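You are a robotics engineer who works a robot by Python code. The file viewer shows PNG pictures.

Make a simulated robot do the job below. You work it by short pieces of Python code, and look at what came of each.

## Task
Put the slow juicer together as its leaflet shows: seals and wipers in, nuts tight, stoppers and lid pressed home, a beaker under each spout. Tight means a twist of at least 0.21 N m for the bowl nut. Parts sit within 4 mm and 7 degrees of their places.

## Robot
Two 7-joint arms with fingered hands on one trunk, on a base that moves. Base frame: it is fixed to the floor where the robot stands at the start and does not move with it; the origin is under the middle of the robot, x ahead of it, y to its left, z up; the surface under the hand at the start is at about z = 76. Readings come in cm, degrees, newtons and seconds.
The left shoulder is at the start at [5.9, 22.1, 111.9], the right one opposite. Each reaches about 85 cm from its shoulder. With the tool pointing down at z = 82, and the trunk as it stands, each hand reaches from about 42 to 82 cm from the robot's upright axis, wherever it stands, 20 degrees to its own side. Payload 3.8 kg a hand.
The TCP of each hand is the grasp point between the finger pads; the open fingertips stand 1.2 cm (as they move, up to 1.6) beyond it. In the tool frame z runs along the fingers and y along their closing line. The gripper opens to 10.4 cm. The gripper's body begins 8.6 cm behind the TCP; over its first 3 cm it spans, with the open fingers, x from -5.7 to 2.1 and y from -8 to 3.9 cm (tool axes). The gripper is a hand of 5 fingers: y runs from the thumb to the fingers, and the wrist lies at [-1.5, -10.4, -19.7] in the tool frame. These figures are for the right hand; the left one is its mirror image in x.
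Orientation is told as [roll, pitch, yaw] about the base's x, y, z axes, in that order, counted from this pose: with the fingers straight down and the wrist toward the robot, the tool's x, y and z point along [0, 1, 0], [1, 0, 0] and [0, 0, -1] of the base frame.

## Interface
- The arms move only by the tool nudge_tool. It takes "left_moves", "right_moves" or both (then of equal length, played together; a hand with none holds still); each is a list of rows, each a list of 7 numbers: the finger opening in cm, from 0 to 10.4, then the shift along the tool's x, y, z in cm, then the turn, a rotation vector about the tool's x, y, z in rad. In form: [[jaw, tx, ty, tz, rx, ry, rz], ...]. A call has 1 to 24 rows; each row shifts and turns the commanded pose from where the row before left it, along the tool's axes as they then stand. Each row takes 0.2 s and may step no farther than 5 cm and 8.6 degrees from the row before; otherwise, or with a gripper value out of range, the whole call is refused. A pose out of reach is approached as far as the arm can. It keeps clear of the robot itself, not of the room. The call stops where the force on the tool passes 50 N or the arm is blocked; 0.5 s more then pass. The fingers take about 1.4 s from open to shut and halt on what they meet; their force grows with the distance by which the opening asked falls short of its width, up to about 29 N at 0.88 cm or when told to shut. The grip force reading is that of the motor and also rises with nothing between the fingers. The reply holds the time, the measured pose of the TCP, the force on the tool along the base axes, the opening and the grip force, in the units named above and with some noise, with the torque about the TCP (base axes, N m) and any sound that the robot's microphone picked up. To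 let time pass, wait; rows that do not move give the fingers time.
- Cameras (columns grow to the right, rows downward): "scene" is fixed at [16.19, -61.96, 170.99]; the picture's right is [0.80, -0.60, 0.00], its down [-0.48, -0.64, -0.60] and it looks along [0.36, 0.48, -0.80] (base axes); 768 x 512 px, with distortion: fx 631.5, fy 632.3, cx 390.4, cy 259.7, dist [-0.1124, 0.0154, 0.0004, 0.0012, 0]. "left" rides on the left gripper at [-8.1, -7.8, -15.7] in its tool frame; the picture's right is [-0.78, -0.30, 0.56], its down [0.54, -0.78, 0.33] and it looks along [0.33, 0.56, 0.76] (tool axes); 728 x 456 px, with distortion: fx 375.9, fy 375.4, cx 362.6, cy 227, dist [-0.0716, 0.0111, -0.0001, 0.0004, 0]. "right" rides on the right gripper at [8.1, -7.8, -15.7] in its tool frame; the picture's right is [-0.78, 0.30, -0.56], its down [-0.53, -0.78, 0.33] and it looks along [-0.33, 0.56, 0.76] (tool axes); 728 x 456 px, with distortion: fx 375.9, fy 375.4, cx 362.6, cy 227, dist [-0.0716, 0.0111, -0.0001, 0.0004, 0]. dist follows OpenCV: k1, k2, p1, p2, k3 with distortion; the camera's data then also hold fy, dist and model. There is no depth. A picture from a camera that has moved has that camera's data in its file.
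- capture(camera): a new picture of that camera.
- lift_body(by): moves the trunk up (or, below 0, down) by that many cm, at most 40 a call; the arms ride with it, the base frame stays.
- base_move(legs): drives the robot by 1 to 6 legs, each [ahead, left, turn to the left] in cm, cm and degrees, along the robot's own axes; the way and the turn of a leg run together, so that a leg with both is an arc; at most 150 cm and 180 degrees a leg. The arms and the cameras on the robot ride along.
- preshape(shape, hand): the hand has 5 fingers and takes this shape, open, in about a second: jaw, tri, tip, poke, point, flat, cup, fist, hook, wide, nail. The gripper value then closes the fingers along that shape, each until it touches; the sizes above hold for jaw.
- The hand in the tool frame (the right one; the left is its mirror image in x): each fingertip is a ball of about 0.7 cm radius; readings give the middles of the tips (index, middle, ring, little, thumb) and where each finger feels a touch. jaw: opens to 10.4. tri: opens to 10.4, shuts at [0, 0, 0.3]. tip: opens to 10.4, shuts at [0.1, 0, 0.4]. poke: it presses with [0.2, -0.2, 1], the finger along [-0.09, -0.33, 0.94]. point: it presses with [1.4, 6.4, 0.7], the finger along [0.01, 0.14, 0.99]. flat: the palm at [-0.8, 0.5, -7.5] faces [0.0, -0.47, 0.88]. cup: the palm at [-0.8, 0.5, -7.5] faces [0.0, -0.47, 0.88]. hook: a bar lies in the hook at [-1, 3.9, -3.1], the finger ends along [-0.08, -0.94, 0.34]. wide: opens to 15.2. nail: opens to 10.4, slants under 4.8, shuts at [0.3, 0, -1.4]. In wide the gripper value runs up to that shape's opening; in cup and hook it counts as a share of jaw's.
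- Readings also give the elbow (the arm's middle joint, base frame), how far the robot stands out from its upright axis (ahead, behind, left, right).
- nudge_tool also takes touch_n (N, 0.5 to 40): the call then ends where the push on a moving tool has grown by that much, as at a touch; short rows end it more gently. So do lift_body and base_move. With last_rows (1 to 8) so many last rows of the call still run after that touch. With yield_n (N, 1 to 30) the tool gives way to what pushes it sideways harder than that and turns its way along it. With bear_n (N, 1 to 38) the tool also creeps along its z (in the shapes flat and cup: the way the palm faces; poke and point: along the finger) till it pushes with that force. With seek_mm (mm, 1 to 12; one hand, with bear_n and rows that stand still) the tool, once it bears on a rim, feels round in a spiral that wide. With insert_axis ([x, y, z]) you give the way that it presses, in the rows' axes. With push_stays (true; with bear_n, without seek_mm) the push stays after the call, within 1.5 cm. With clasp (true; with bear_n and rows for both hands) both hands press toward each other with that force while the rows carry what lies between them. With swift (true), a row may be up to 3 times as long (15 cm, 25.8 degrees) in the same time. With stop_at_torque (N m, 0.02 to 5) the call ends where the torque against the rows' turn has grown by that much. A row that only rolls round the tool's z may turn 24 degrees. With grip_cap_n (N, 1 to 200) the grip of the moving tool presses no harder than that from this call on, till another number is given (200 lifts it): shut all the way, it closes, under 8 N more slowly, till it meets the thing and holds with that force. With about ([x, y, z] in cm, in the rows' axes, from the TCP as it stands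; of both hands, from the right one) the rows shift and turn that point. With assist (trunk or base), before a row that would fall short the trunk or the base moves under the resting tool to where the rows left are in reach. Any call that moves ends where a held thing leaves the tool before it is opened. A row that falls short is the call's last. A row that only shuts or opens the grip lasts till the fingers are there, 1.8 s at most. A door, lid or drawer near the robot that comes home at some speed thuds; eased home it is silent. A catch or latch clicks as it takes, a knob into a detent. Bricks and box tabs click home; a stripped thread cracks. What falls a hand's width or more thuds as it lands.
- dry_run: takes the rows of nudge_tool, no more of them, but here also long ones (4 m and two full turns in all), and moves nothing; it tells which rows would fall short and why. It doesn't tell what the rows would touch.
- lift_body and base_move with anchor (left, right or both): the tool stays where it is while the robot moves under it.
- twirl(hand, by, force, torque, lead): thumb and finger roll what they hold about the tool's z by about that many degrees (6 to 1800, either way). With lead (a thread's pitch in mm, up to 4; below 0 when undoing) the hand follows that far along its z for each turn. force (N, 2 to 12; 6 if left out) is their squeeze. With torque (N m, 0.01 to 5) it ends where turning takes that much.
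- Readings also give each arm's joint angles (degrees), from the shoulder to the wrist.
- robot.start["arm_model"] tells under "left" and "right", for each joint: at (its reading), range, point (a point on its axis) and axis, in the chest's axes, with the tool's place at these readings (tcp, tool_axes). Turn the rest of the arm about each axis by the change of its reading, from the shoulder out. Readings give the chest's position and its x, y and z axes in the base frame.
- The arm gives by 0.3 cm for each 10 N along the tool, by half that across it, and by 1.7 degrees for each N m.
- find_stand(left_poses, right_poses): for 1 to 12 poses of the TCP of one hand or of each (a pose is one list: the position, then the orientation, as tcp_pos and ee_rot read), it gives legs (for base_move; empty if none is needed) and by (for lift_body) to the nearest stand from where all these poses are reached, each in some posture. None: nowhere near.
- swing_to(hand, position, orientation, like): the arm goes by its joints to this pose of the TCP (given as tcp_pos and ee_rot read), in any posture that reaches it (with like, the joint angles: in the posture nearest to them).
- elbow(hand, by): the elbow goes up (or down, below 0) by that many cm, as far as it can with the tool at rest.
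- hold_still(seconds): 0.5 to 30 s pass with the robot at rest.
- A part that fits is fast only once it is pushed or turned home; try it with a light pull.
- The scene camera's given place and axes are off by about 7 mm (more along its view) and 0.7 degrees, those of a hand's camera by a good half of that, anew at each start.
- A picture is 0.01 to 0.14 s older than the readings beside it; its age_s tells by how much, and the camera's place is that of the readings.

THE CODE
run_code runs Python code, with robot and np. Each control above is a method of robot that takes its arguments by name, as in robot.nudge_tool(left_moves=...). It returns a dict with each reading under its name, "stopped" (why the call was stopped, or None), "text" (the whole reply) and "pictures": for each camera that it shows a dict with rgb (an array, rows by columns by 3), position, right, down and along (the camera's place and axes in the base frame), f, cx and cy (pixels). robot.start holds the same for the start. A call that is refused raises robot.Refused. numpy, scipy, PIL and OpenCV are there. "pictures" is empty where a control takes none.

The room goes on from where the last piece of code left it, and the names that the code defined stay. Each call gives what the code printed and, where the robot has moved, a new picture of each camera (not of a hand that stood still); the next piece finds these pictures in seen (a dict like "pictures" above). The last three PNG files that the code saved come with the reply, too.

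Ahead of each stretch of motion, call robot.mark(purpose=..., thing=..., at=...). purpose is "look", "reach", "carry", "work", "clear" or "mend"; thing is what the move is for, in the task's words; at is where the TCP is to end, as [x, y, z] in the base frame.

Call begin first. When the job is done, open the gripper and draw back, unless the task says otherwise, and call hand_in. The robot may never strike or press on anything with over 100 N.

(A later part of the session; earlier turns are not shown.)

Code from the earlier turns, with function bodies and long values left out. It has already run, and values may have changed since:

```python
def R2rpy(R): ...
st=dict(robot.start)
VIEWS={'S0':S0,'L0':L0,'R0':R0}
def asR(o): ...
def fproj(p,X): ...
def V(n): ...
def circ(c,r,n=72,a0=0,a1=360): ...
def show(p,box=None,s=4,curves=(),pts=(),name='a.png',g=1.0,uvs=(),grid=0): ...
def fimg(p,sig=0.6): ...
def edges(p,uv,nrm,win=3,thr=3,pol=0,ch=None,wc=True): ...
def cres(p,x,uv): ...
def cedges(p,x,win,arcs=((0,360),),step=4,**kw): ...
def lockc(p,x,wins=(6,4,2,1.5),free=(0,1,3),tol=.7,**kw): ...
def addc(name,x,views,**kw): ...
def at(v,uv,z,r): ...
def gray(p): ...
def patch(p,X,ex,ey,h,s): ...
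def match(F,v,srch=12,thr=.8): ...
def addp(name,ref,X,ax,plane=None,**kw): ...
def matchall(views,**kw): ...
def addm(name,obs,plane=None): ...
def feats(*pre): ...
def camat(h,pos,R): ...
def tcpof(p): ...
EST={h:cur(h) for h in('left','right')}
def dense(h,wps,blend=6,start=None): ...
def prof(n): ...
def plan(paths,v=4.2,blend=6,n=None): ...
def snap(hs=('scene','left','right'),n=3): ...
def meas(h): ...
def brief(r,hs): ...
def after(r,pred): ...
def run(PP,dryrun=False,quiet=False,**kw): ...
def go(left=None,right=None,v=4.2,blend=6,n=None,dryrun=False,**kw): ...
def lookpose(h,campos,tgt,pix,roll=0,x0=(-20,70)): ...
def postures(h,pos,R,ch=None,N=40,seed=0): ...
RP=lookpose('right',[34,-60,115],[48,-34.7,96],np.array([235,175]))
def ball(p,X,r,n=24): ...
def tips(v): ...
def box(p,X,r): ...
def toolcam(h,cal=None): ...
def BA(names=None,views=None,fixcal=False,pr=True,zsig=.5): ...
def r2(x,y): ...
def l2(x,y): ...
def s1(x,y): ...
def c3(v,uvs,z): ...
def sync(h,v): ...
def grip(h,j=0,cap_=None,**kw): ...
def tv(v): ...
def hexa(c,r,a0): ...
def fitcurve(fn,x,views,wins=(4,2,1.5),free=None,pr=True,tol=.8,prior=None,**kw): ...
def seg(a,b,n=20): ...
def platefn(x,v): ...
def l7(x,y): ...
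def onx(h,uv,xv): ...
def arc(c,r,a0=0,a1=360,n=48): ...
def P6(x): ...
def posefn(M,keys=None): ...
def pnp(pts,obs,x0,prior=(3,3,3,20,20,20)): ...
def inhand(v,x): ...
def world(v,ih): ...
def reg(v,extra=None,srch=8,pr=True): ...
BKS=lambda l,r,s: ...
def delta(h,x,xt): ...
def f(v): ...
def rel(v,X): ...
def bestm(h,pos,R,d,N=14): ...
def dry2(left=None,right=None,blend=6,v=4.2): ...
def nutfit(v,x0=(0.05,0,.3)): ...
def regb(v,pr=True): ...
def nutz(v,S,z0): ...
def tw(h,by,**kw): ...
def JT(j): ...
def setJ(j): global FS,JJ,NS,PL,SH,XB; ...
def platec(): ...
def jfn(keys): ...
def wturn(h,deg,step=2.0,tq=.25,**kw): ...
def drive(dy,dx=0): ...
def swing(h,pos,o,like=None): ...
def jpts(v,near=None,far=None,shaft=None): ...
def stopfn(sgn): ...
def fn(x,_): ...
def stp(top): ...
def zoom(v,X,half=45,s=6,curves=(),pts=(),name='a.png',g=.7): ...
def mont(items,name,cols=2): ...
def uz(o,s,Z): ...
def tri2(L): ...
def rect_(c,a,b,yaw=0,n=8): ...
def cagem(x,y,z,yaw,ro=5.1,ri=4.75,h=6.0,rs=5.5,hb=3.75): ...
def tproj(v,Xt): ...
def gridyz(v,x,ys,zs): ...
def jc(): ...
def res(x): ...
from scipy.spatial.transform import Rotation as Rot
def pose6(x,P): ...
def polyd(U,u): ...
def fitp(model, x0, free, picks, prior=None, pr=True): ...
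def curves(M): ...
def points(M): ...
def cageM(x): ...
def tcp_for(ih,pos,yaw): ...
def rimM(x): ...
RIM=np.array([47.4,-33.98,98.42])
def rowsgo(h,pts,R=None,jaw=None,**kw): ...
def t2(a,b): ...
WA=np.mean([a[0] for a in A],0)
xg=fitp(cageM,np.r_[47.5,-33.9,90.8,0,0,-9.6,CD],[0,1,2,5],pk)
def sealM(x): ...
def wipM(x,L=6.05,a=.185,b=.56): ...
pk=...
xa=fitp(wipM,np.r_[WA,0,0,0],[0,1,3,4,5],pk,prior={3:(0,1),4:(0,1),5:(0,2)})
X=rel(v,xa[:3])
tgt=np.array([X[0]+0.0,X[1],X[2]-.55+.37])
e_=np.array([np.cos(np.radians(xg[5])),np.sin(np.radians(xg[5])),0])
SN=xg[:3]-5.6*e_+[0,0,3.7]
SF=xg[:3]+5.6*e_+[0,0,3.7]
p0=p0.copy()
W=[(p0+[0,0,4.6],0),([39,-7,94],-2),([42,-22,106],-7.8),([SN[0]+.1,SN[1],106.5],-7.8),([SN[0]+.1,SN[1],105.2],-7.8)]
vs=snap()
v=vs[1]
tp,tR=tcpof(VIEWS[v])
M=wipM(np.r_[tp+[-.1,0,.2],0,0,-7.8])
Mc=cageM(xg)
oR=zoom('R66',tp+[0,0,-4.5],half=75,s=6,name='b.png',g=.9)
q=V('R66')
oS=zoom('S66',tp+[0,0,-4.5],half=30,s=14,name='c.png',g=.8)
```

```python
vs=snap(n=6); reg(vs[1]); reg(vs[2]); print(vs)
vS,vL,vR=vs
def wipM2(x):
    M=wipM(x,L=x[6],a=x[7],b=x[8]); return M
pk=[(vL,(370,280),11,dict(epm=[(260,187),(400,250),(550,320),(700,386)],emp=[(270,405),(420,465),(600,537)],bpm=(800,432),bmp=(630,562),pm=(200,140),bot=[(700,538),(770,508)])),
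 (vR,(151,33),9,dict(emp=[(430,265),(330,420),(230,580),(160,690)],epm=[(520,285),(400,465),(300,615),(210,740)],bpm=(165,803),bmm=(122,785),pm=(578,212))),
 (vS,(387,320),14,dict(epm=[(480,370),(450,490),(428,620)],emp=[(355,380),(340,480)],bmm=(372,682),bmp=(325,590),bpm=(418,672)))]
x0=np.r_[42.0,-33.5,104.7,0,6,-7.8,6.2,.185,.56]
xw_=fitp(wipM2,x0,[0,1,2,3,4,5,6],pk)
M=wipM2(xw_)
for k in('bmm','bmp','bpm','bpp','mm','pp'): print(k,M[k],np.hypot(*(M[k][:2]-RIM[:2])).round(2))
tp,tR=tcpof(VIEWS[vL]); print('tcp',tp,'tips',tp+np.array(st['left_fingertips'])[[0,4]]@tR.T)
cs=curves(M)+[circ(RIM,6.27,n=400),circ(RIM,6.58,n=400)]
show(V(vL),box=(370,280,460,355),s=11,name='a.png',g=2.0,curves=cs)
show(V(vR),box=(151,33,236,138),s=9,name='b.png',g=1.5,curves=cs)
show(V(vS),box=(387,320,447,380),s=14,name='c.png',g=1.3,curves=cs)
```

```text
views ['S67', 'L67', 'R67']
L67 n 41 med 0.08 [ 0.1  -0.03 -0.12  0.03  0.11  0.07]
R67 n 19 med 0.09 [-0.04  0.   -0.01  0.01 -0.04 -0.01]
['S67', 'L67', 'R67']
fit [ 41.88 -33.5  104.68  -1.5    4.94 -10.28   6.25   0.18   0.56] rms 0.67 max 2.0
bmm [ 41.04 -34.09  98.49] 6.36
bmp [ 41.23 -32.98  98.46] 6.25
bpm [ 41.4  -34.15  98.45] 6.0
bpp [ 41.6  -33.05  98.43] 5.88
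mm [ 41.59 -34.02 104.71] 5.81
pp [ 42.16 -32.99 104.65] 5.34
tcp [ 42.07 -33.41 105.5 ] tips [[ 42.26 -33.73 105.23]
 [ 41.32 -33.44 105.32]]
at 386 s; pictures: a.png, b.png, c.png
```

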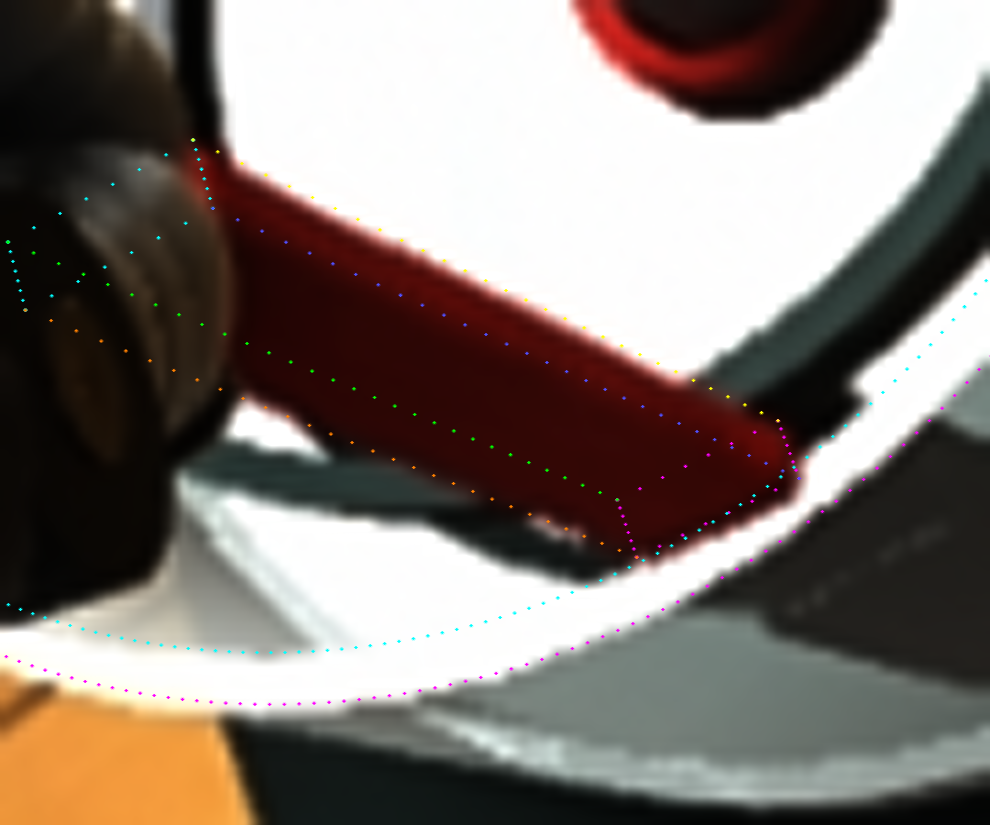

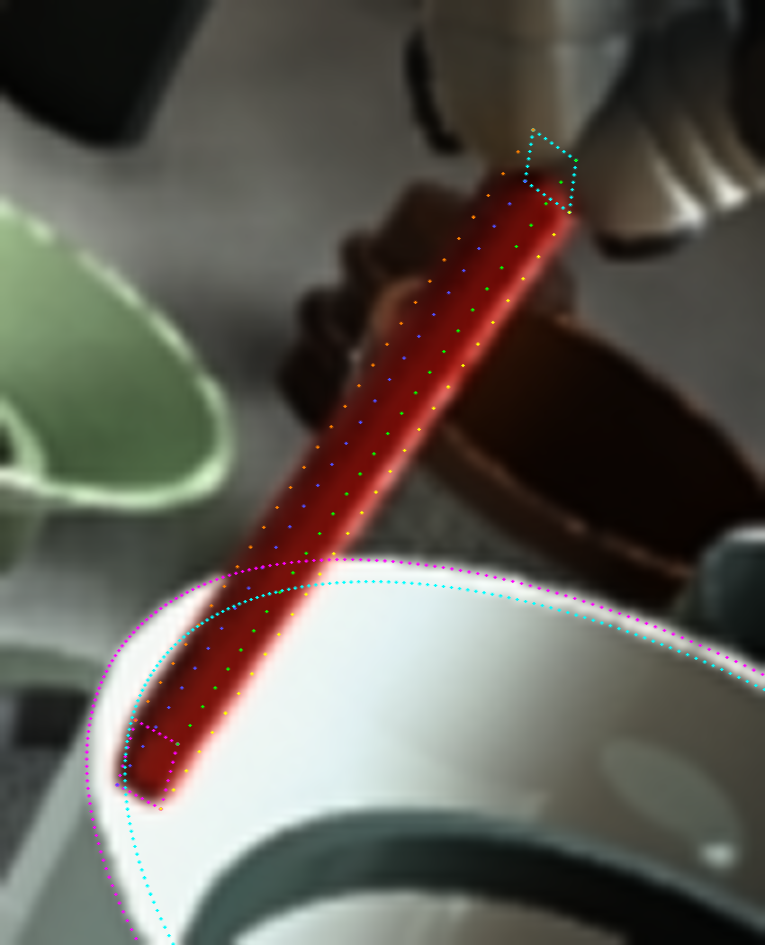

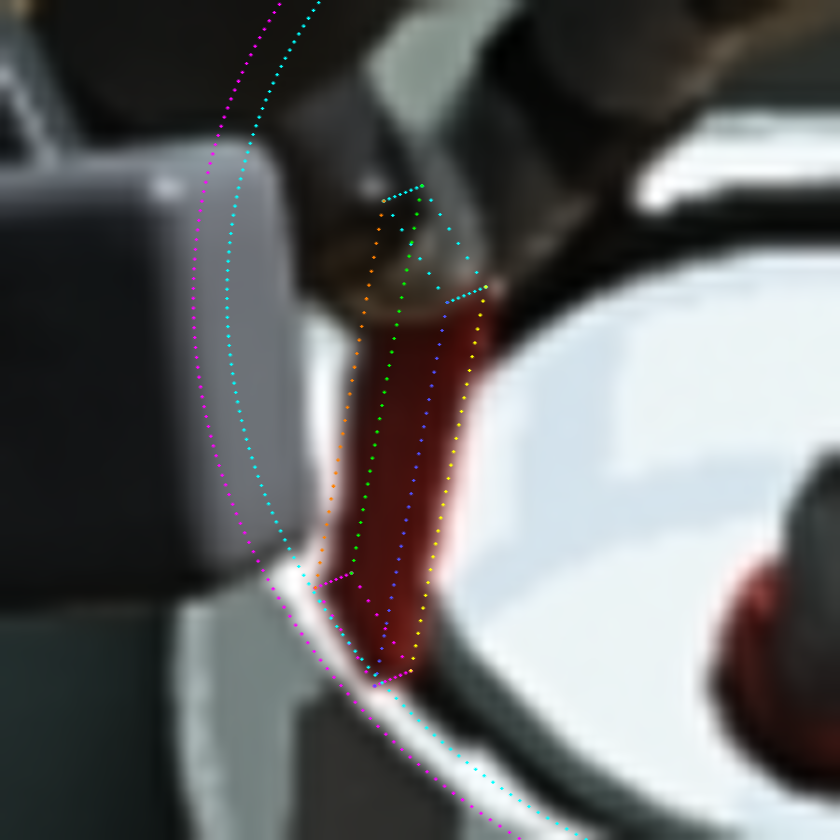

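```python
Rw=Rot.from_euler('xyz',xw_[3:6],degrees=True).as_matrix()
nw,tw,kw_=Rw[:,0],Rw[:,1],Rw[:,2]
Pw=xw_[:3]-kw_*3.85; print(Pw)
def Rside(al):
    a=np.radians(al); z=tw*np.cos(a)-kw_*np.sin(a); y=nw; x=np.cross(y,z); return np.c_[x,y,z]
RS=Rside(20); print(R2rpy(RS))
TP=Pw-RS@np.array([0,-.1,.38])
print('tcp',TP)
# rough capsule model (right hand, tri, opening ~2) for clearance
HP={'idxDIP':(.85,2.6,-1.8,.9),'idxPIP':(.8,3.5,-4.2,.95),'midtip':(-.9,1.7,.4,.7),'midDIP':(-1,3.0,-1.6,.9),'midPIP':(-1.1,4.3,-4.2,.95),'ringPIP':(-2.9,3,-5.5,.95),'ringtip':(-2.5,-.7,-5.5,.7),'ringDIP':(-2.7,1.2,-4.3,.9),'litPIP':(-4.7,2.2,-6.5,.9),'litDIP':(-4.2,.8,-5.3,.85),'thIP':(0,-2.6,-2,1.05),'thMCP':(0,-4.2,-5.5,1.3),'palm1':(-4.8,2.9,-9.6,1),'palm2':(1.4,2.9,-9.6,1),'palm3':(1.2,-7,-9.6,1.2),'cam':(8.1,-7.8,-15.7,3.2),'wrist':(-1.5,-10.4,-19.7,4.5)}
tpL,tRL=tcpof(VIEWS[vL]); camL=np.array(V(vL)['position'])
for k,(x,y,z,r_) in HP.items():
    P=TP+RS@np.array([x,y,z]); rr=np.hypot(*(P[:2]-RIM[:2]))
    drim=np.hypot(rr-6.45,max(P[2]-98.42,0))-r_-.15
    print(k,P.round(1),'rim clr %.1f'%drim,'to Lcam %.1f'%(np.linalg.norm(P-camL)-r_-3.2),'in L tool',((P-tpL)@tRL).round(1))
Wr=[(TP-RS[:,2]*11+[2,0,0],RS,2.8),(TP-RS[:,2]*7,RS,2.8),(TP-RS[:,2]*3,RS,2.8)]
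dry2(right=Wr+[(TP,RS,2.8)],blend=2)
```

```text
[ 41.53 -33.54 100.85]
[ 68.5    4.94 -10.28]
tcp [ 41.58 -33.91 100.98]
idxDIP [ 44.  -35.7 102.2] rim clr 3.6 to Lcam 18.4 in L tool [-2.   2.2  3.3]
idxPIP [ 44.6 -38.1 103. ] rim clr 3.7 to Lcam 17.7 in L tool [-4.3  3.1  2.6]
midtip [ 43.2 -34.2  99.9] rim clr 1.8 to Lcam 20.7 in L tool [-0.6  1.2  5.6]
midDIP [ 44.2 -36.3 100.4] rim clr 2.1 to Lcam 20.0 in L tool [-2.5  2.5  5.1]
midPIP [ 45.1 -38.9 101.1] rim clr 1.8 to Lcam 19.4 in L tool [-5.   3.7  4.4]
ringPIP [ 43.4 -40.5 100. ] rim clr 0.9 to Lcam 19.6 in L tool [-6.8  2.3  5.5]
ringtip [ 39.8 -39.7 100.7] rim clr 3.0 to Lcam 17.9 in L tool [-6.5 -1.4  4.8]
ringDIP [ 41.8 -39.   99.9] rim clr 0.8 to Lcam 19.1 in L tool [-5.6  0.5  5.6]
litPIP [ 42.2 -41.9  98.8] rim clr 2.0 to Lcam 20.3 in L tool [-8.4  1.3  6.7]
litDIP [ 41.  -40.4  99. ] rim clr 1.6 to Lcam 19.8 in L tool [-7.  -0.   6.6]
thIP [ 38.8 -35.3 101.9] rim clr 3.0 to Lcam 16.6 in L tool [-2.3 -3.   3.6]
thMCP [ 36.7 -38.2 103.3] rim clr 5.6 to Lcam 14.1 in L tool [-5.5 -4.6  2.2]
palm1 [ 42.4 -44.9  99.8] rim clr 4.6 to Lcam 19.8 in L tool [-11.3   2.    5.7]
palm2 [ 43.3 -42.8 105.5] rim clr 6.7 to Lcam 14.8 in L tool [-9.1  2.5 -0. ]
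palm3 [ 33.6 -41.1 106.2] rim clr 10.6 to Lcam 10.9 in L tool [-8.8 -7.3 -0.7]
cam [ 33.  -44.2 114.9] rim clr 16.6 to Lcam 1.3 in L tool [-12.   -7.5  -9.3]
wrist [ 28.5 -50.7 107.7] rim clr 16.3 to Lcam 10.3 in L tool [-19.  -11.   -2.1]
17 ['every row is in reach']
at 386 s; pictures: scene
```

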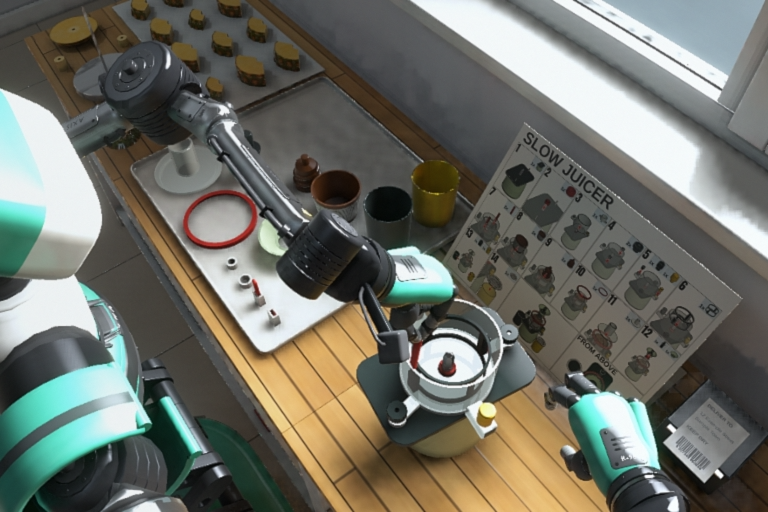

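```python
robot.mark(purpose='mend',thing='wiper',at=[float(x) for x in TP])
r=robot.nudge_tool(left_moves=[[0,0,0,0,0,0,0]]*2,bear_n=4.5,push_stays=True)
after(r,{'left':(None,None)}); brief(r,['left'])
ok=r['left_wrist_force'][2]>2.5 and abs(r['left_tcp_pos'][2]-105.5)<.4
print(ok)
if ok:
    RS=Rside(18); TP=Pw-RS@np.array([0,-.1,.38])
    Wr=[(TP-RS[:,2]*11+[2,0,0],RS,2.8),(TP-RS[:,2]*7,RS,2.8),(TP-RS[:,2]*3,RS,2.8)]
    r=go(right=Wr,blend=2,n=24)
    print('left',st['left_tcp_pos'],st['left_wrist_force'])
vs=snap(); reg(vs[1]); reg(vs[2]); vS,vL,vR=vs
M=wipM2(xw_)
zoom(vR,Pw,half=90,s=5,name='a.png',g=1,curves=curves(M)+[circ(RIM,6.58,n=200)])
zoom(vL,Pw,half=90,s=5,name='b.png',g=1,curves=curves(M)+[circ(RIM,6.58,n=200)])
```

```text
left tcp [42.13, -33.51, 105.52] [-0.3, 0.0, -8.0] F [-0.2, 0.8, 4.8] T [0.02, 0.01, -0.02] open 0.33 grip 4.6 q [124.1, -16.7, -87.6, 74.9, 76.8, -87.6, 84.7] est [ 42.14 -33.4  105.49] [-0.23  0.02 -7.94]
  > left_mean force: [0.55, 0.09, 4.98]
  > left_touch: [[-0.16, -0.28, 0.57], -, -, -, [-0.23, -0.31, 0.54]]
  > right_mean force: [0.28, -0.53, 0.44]
  > left joints allow a turn about the tool's z of: [120.0, -10.0]
  > stops so far: 1
True
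right tcp [40.98, -36.67, 102.04] [70.2, 5.1, -10.2] F [0.1, -0.1, -0.1] T [-0.02, 0.02, -0.02] open 2.67 grip 0.0 q [103.4, 116.4, -100.9, 128.7, 145.7, -32.2, 14.0] est [ 41.14 -36.72 101.98] [ 70.4    4.98 -10.25]
  > left_touch: [[-0.21, -0.13, 0.49], -, -, -, [-0.05, -0.31, 0.53]]
  > right joints allow a turn about the tool's z of: [150.0, -50.0]
  > stops so far: 1
left [42.1, -33.46, 105.53] [0.3, -0.2, 3.9]
views ['S68', 'L68', 'R68']
L68 n 41 med 0.09 [ 0.1  -0.03 -0.13  0.03  0.11  0.07]
R68 n 41 med 0.1 [ 0.01  0.08  0.05 -0.09  0.08  0.05]
at 392 s; pictures: scene, right, a.png, b.png
```

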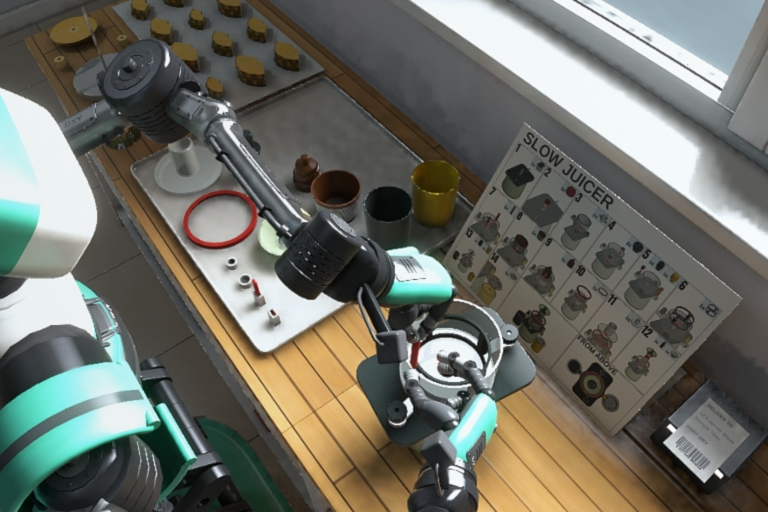

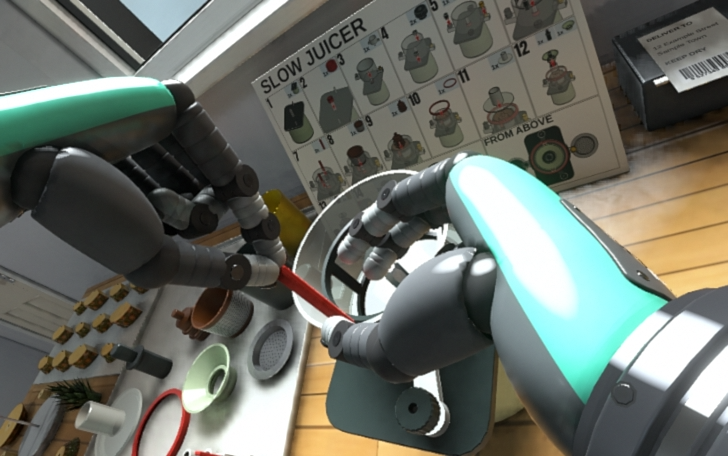

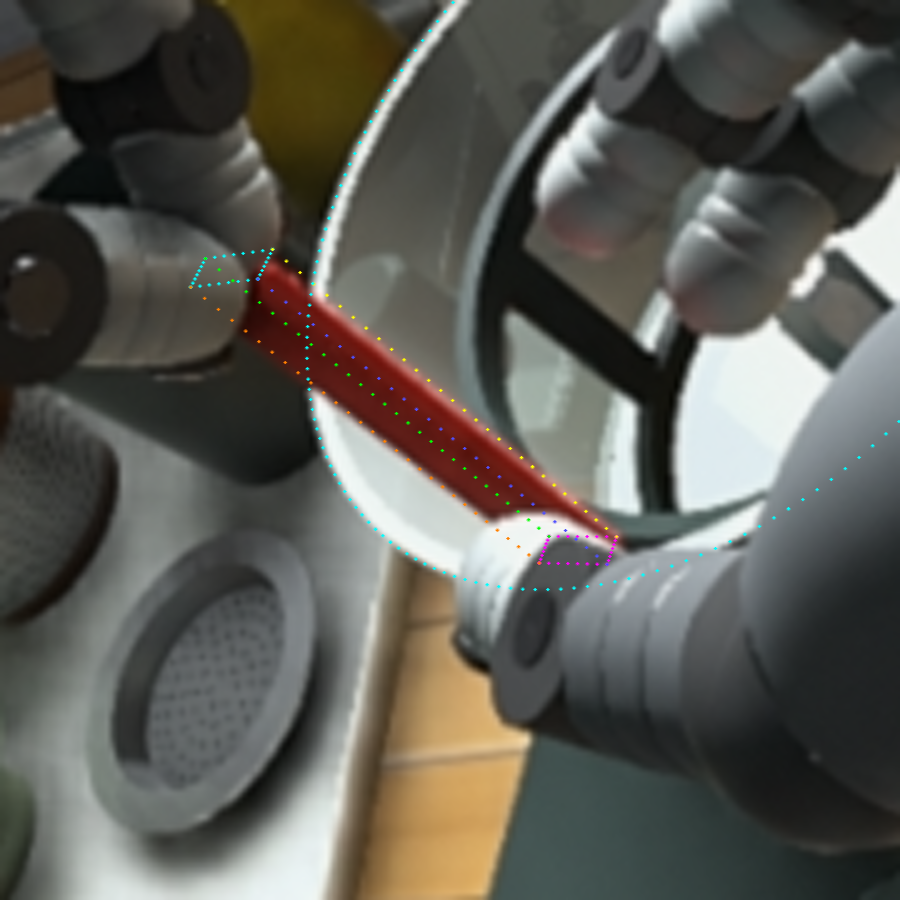

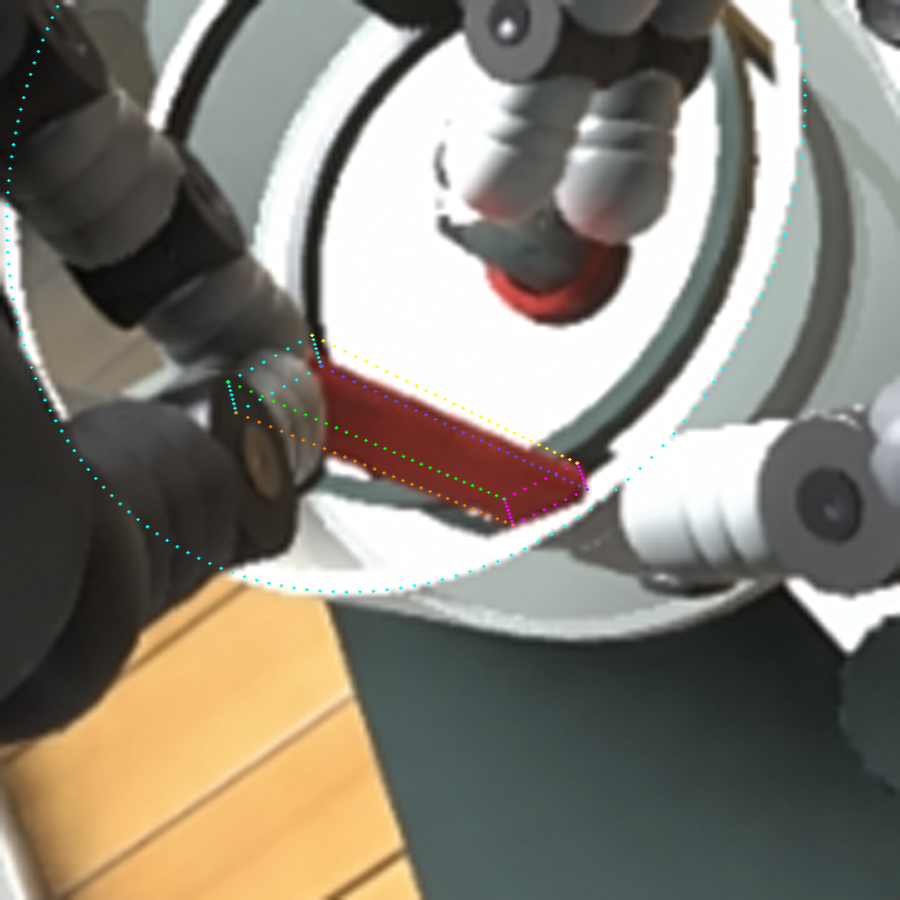

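```python
oR=zoom(vR,Pw,half=90,s=5,name='a.png'); oL=zoom(vL,Pw,half=90,s=5,name='b.png')
pk=[(vR,oR,5,dict(epm=[(290,272),(400,360),(500,442),(600,526)],emp=[(255,342),(350,412),(420,463),(480,508)],pm=(274,258))),
    (vL,oL,5,dict(epm=[(335,366),(420,403),(500,437),(560,462)],emp=[(330,453),(420,490),(490,515)],bpm=(581,470),bmp=(512,527),pm=(310,352)))]
xw2=fitp(wipM2,xw_,[0,1,2,3,4,5],pk,prior={5:(-10,3),2:(104.68,.05)})
Rw=Rot.from_euler('xyz',xw2[3:6],degrees=True).as_matrix(); nw,tw,kw_=Rw[:,0],Rw[:,1],Rw[:,2]
Pw=xw2[:3]-kw_*3.85
tpR,tRR=tcpof(VIEWS[vR]); print('view tcp',tpR,'est',EST['right'][0])
print('wiper in right tool',(Pw-tpR)@tRR,'normal in tool',nw@tRR)
print(st['right_fingertips'])
for v,nm in((vR,'a.png'),(vL,'b.png')):
    tipsW=tpR+np.array(st['right_fingertips'])[[0,1,4]]@tRR.T
    zoom(v,Pw,half=90,s=5,name=nm,g=1,curves=curves(wipM2(xw2))+[ball(V(v),t,.7) for t in tipsW])
```

```text
fit [ 41.96 -33.29 104.43  -3.23   4.75 -15.66   6.25   0.18   0.56] rms 0.59 max 1.51
view tcp [ 41.17 -36.75 101.89] est [ 41.14 -36.72 101.98]
wiper in right tool [-0.08 -0.06  3.61] normal in tool [-0.03  1.   -0.09]
[[0.87, 2.1, 0.41], [-0.93, 2.08, 0.39], [-2.49, -0.71, -5.48], [-3.65, -0.76, -6.25], [-0.02, -2.2, 0.28]]
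at 392 s; pictures: a.png, b.png
```

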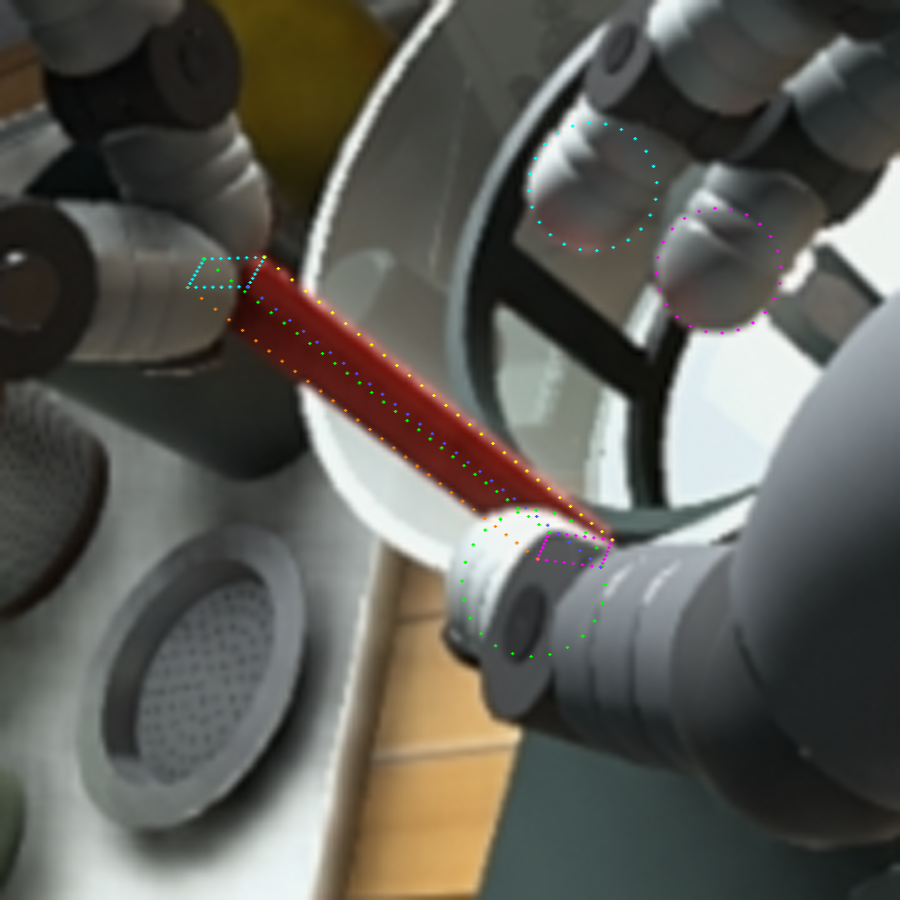

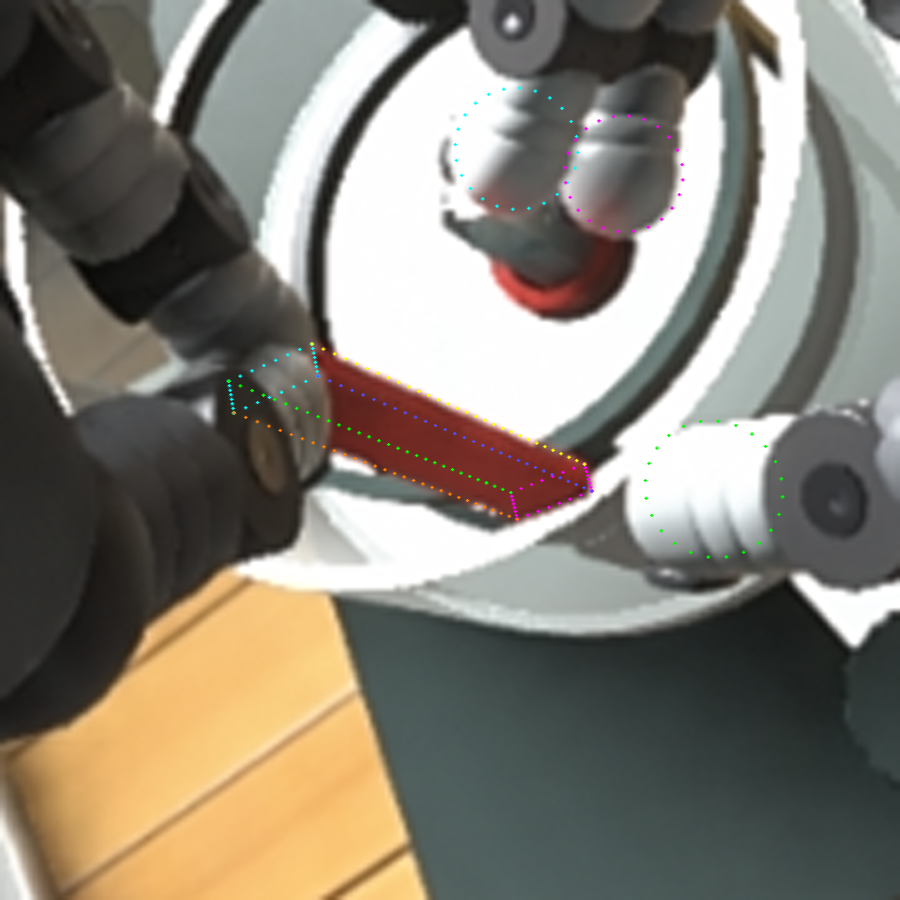

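```python
p0,R0=EST['right']; p0=p0.copy(); R0=R0.copy()
tgt=p0+R0@np.array([0.0,0.02,3.14])
go(right=[(tgt,R0,2.0)],n=7)
print('left',st['left_tcp_pos'],st['left_wrist_force'])
if st['left_wrist_force'][2]>2:
    grip('right',0,6)
print('left',st['left_tcp_pos'],st['left_wrist_force'])
vs=snap(); reg(vs[1]); reg(vs[2]); vS,vL,vR=vs
oR=zoom(vR,Pw,half=90,s=5,name='a.png',curves=curves(wipM2(xw2))); oL=zoom(vL,Pw,half=90,s=5,name='b.png',curves=curves(wipM2(xw2))); print(oR,oL)
```

```text
right tcp [41.57, -34.13, 101.11] [69.7, 4.5, -10.5] F [-0.4, -0.7, 1.9] T [-0.12, -0.01, -0.02] open 2.18 grip 0.0 q [101.0, 114.1, -101.1, 131.8, 143.1, -25.8, 15.7] est [ 41.71 -34.16 101.02] [ 69.66   4.52 -10.59]
  > right joints allow a turn about the tool's z of: [150.0, -40.0]
  > stops so far: 1
  > stopped in row 7 (left hand): the held thing left the tool; the commanded pose is now the measured one
left [42.03, -33.25, 105.4] [-1.1, 0.6, 0.3]
left [42.03, -33.25, 105.4] [-1.1, 0.6, 0.3]
views ['S69', 'L69', 'R69']
L69 n 41 med 0.09 [ 0.07 -0.03  0.02  0.    0.09  0.08]
R69 n 41 med 0.11 [-0.03  0.09 -0.07 -0.07  0.03  0.  ]
(256, 207) (324, 225)
at 394 s; pictures: scene, right, left, a.png, b.png
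```

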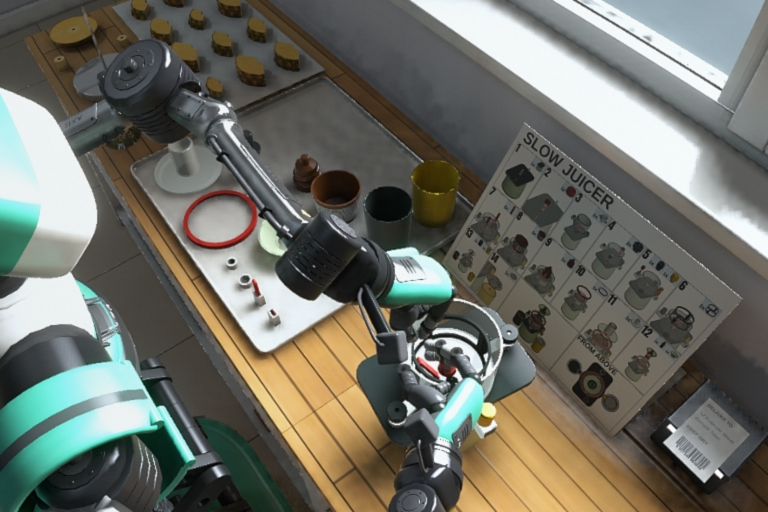

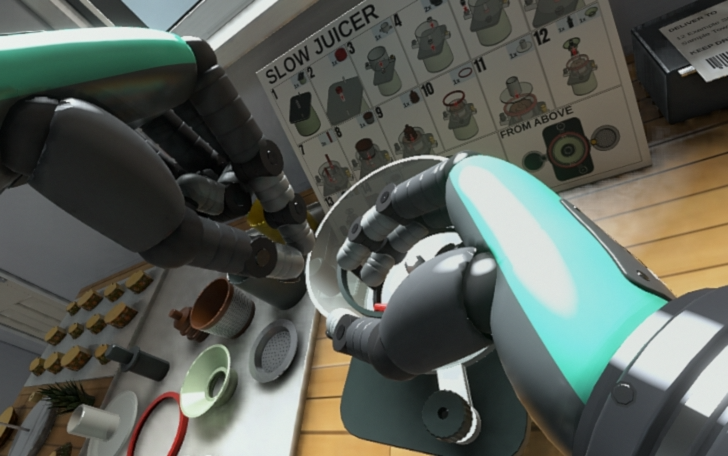

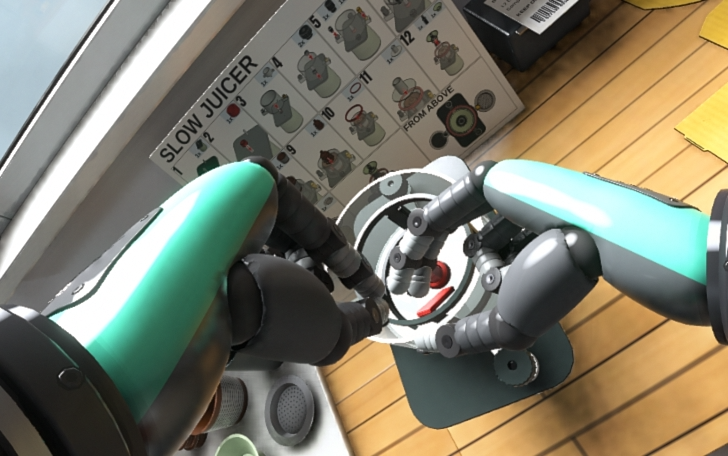

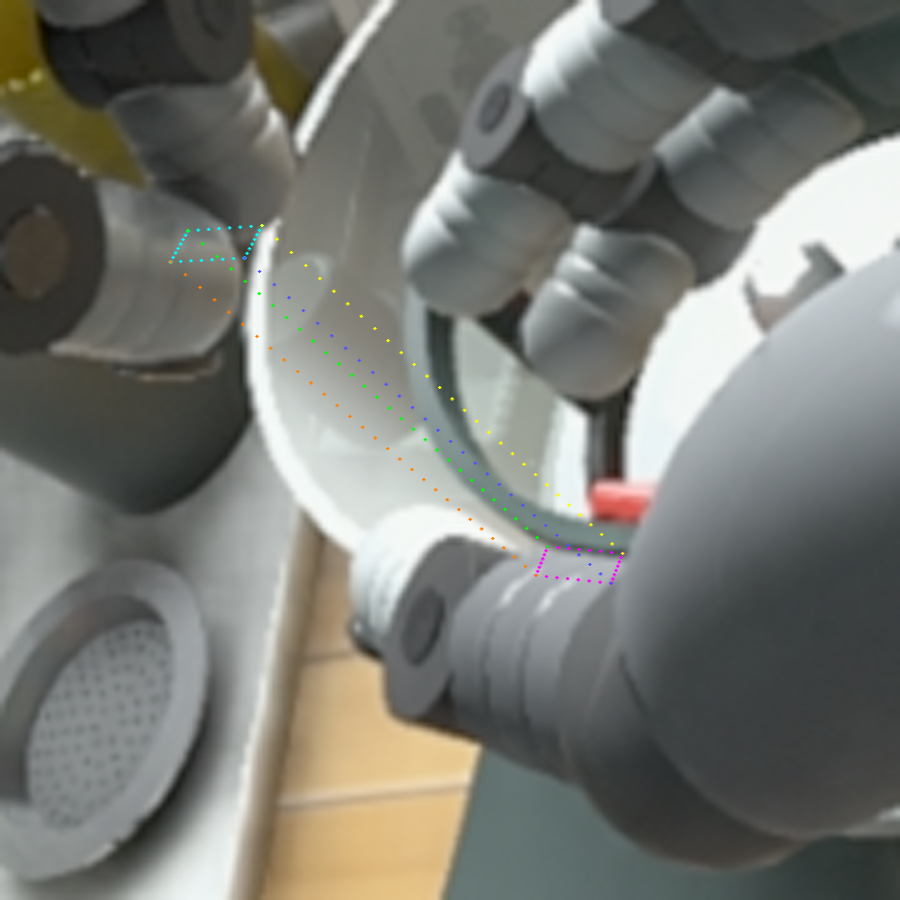

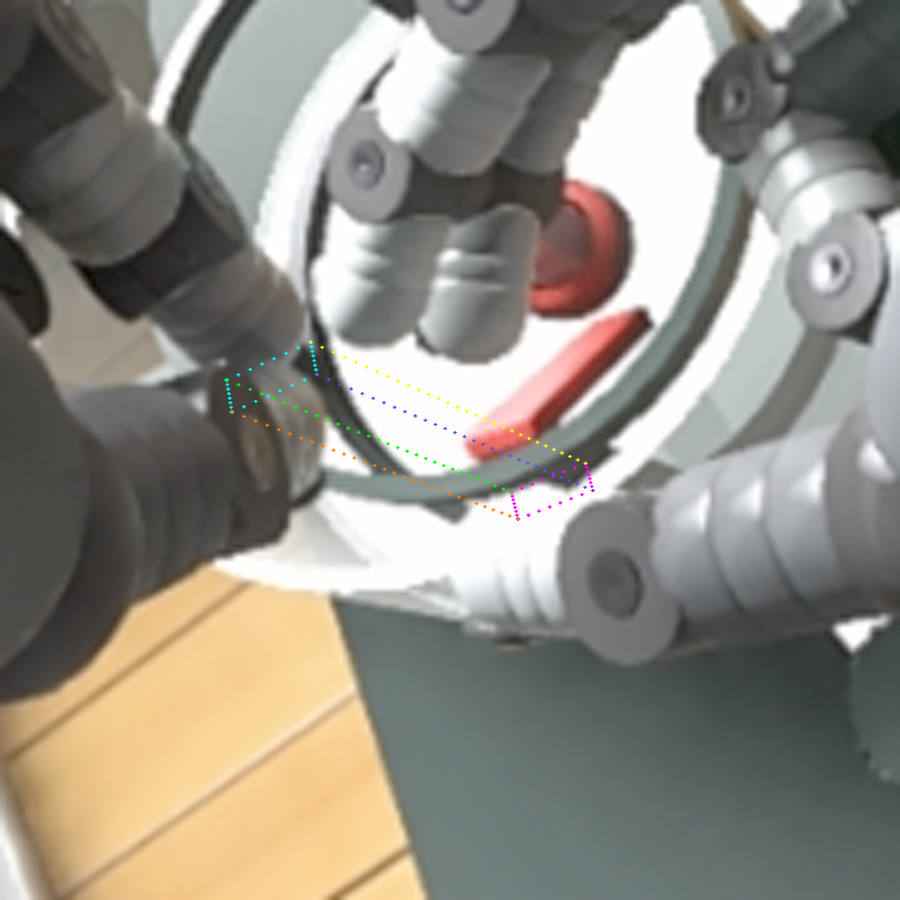

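```python
robot.mark(purpose='mend',thing='wiper',at=[40,-46,107])
p0,R0=EST['right']; p0=p0.copy(); R0=R0.copy()
print(RP)
go(right=[(p0+R0@np.array([.6,0,-3]),R0,3),(p0+R0@np.array([1.5,0,-12]),R0,4)],blend=2)
vs=snap(); reg(vs[1]); reg(vs[2]); vS,vL,vR=vs
Xi=np.array([44,-35,92]); Mc=cageM(xg); cs=[Mc['to'],Mc['bi'],Mc['nbox'],circ(RIM,6.58,n=200)]
oL=zoom(vL,Xi,half=65,s=7,name='a.png',curves=cs); oR=zoom(vR,Xi,half=65,s=7,name='b.png',curves=cs); oS=zoom(vS,Xi,half=45,s=10,name='c.png',curves=cs); print(oL,oR,oS)
```

```text
(array([ 47.73, -51.98, 104.04]), array([[-0.87,  0.44,  0.2 ],
       [ 0.49,  0.79,  0.37],
       [ 0.  ,  0.42, -0.91]]))
right tcp [40.01, -44.73, 106.48] [70.0, 4.7, -10.5] F [-0.6, 0.1, 0.4] T [0.03, -0.06, -0.01] open 4.02 grip 0.0 q [105.6, 119.3, -93.3, 117.1, 149.7, -48.6, 13.6] est [ 40.12 -44.78 106.53] [ 69.76   4.6  -10.57]
  > right joints allow a turn about the tool's z of: [120.0, -70.0]
  > stops so far: 1
views ['S70', 'L70', 'R70']
L70 n 40 med 0.07 [ 0.05 -0.04 -0.17  0.05  0.06  0.02]
R70 n 45 med 0.09 [ 0.02 -0.04  0.01  0.02  0.07  0.01]
(392, 228) (295, 277) (388, 338)
at 397 s; pictures: scene, right, left, a.png, b.png, c.png
```

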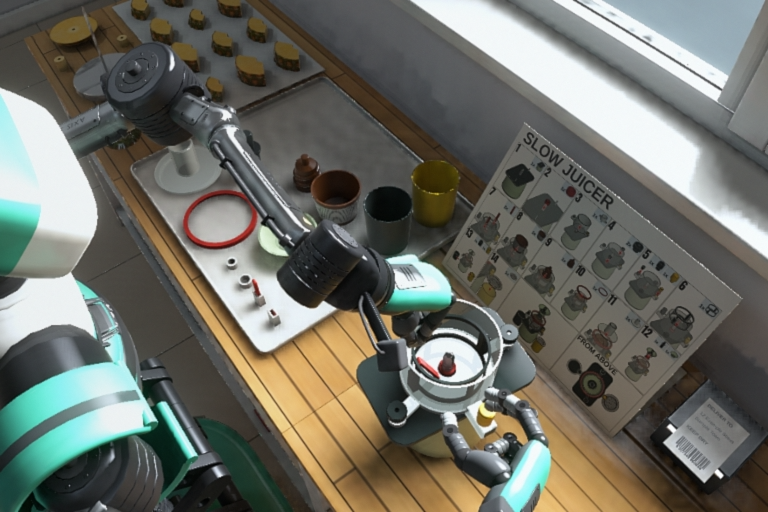

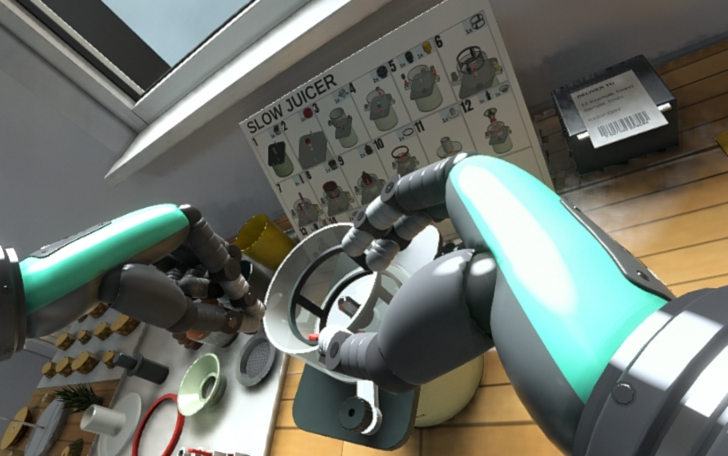

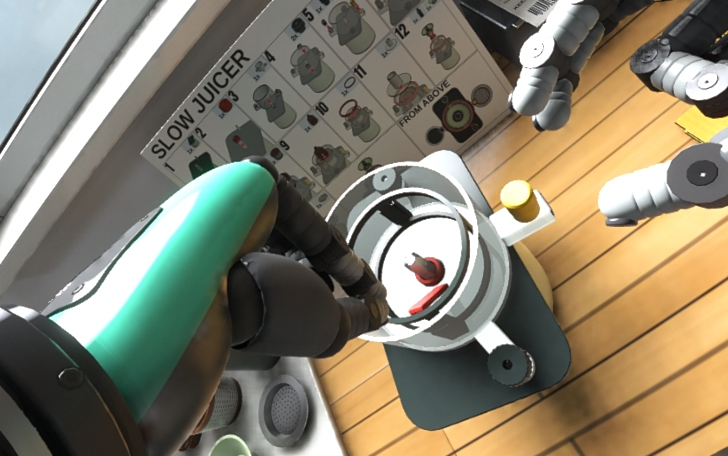

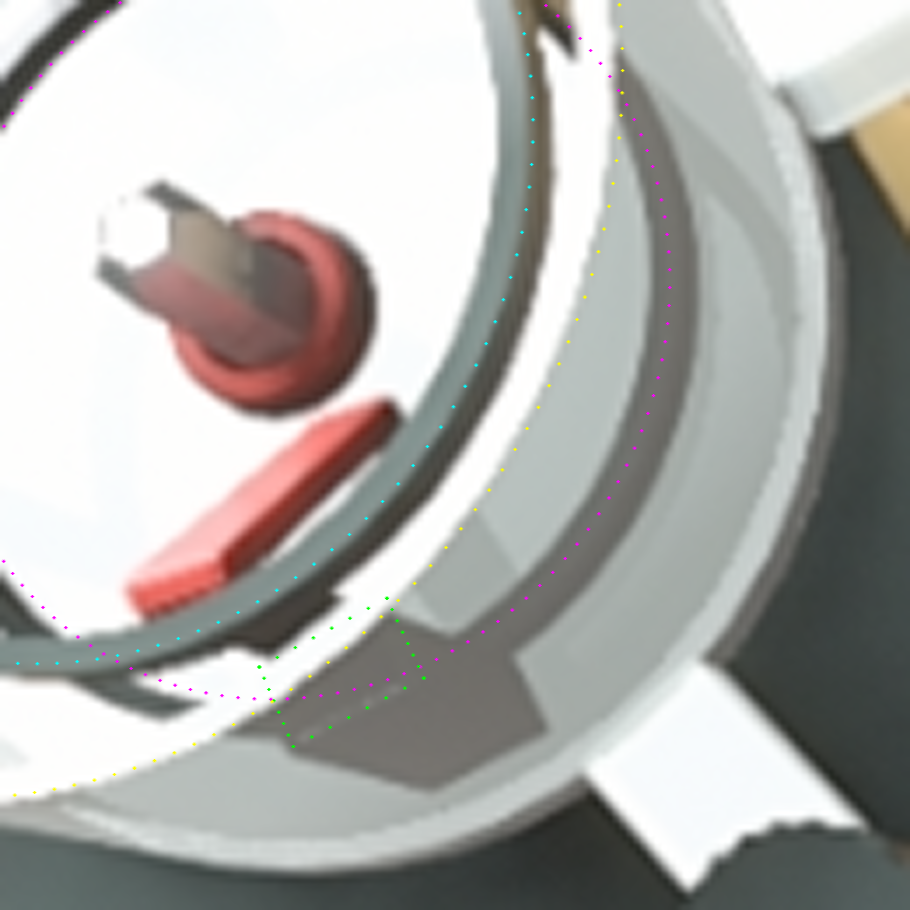

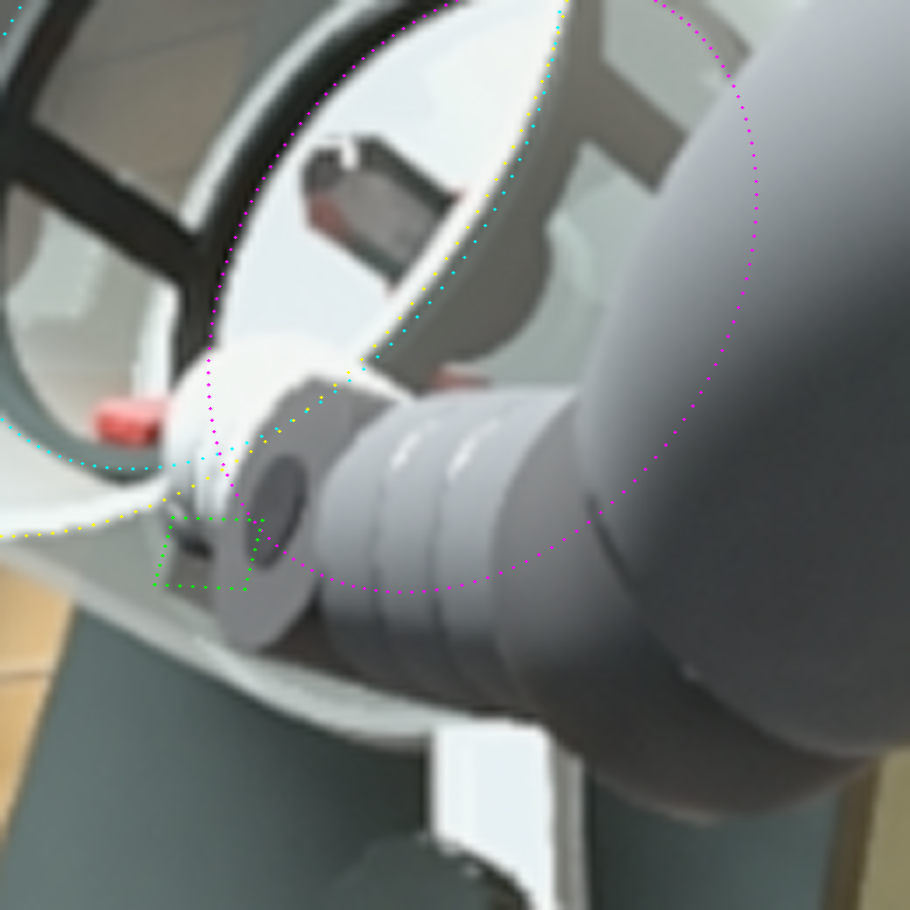

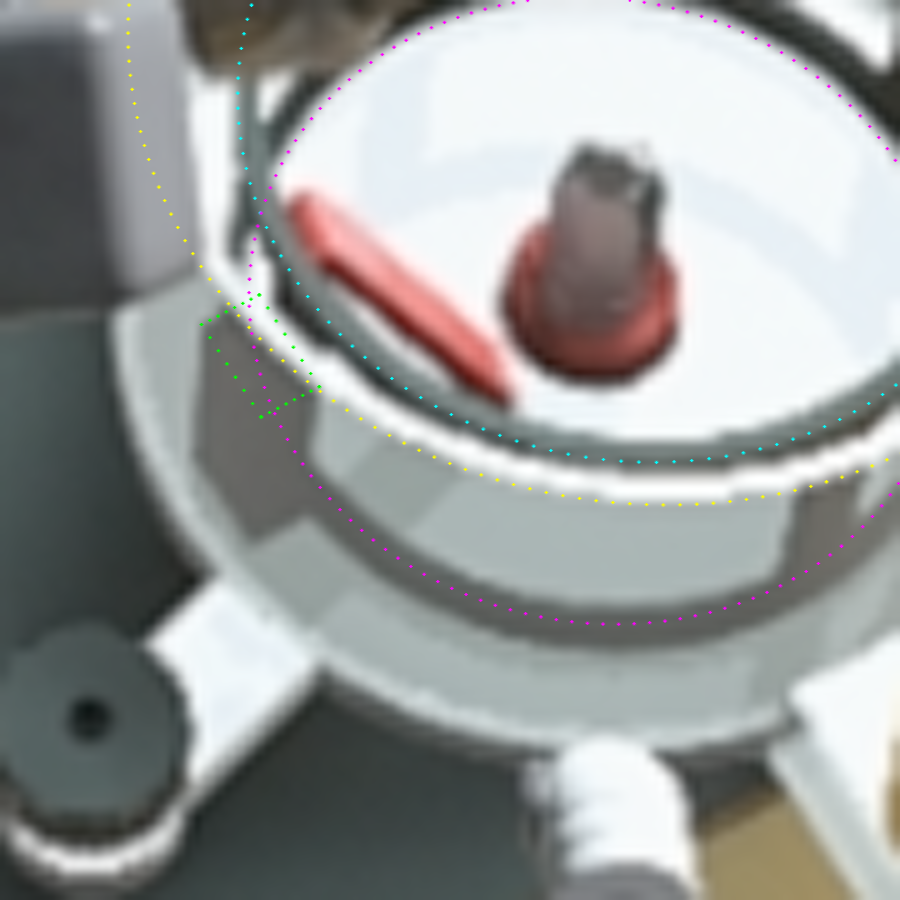

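```python
pk=[(vL,oL,7,dict(pp=(124,592),pm=(218,552),mm=(232,580),mp=(143,624),bpp=(318,419),bpm=(391,396),bmm=(404,418))),
    (vS,oS,10,dict(pp=(308,189),mp=(284,205),mm=(322,266),bmm=(510,413),epp=[(360,232),(430,287)],emm=[(380,315),(450,368)])),
    (vR,oR,7,dict(pp=(100,402),mp=(93,434),epp=[(140,399)]))]
xw3=fitp(wipM2,np.r_[43,-33.5,96,0,-30,-8,6.25,.185,.56],[0,1,2,3,4,5],pk)
M=wipM2(xw3)
for k in('pp','pm','mm','mp','bpp','bpm','bmm','bmp'): print(k,M[k],np.hypot(*(M[k][:2]-xg[:2])).round(2))
cs=curves(M)
zoom(vL,Xi,half=65,s=7,name='a.png',curves=cs);zoom(vS,Xi,half=45,s=10,name='c.png',curves=cs)
print(st['left_tcp_pos'],st['left_opening'],EST['left'][0])
```

```text
fit [ 43.14 -32.68  96.22  -5.67 -26.9  -13.75   6.25   0.18   0.56] rms 0.54 max 1.16
pp [ 43.45 -32.19  96.25] 4.39
pm [ 43.14 -33.26  96.35] 4.37
mm [ 42.82 -33.18  96.19] 4.7
mp [ 43.13 -32.11  96.09] 4.71
bpp [ 46.04 -33.45  90.71] 1.51
bpm [ 45.73 -34.53  90.81] 1.79
bmm [ 45.4  -34.45  90.64] 2.08
bmp [ 45.72 -33.38  90.54] 1.84
[42.07, -33.3, 104.58] 0.0 [ 42.14 -33.4  105.49]
at 397 s; pictures: a.png, c.png
```

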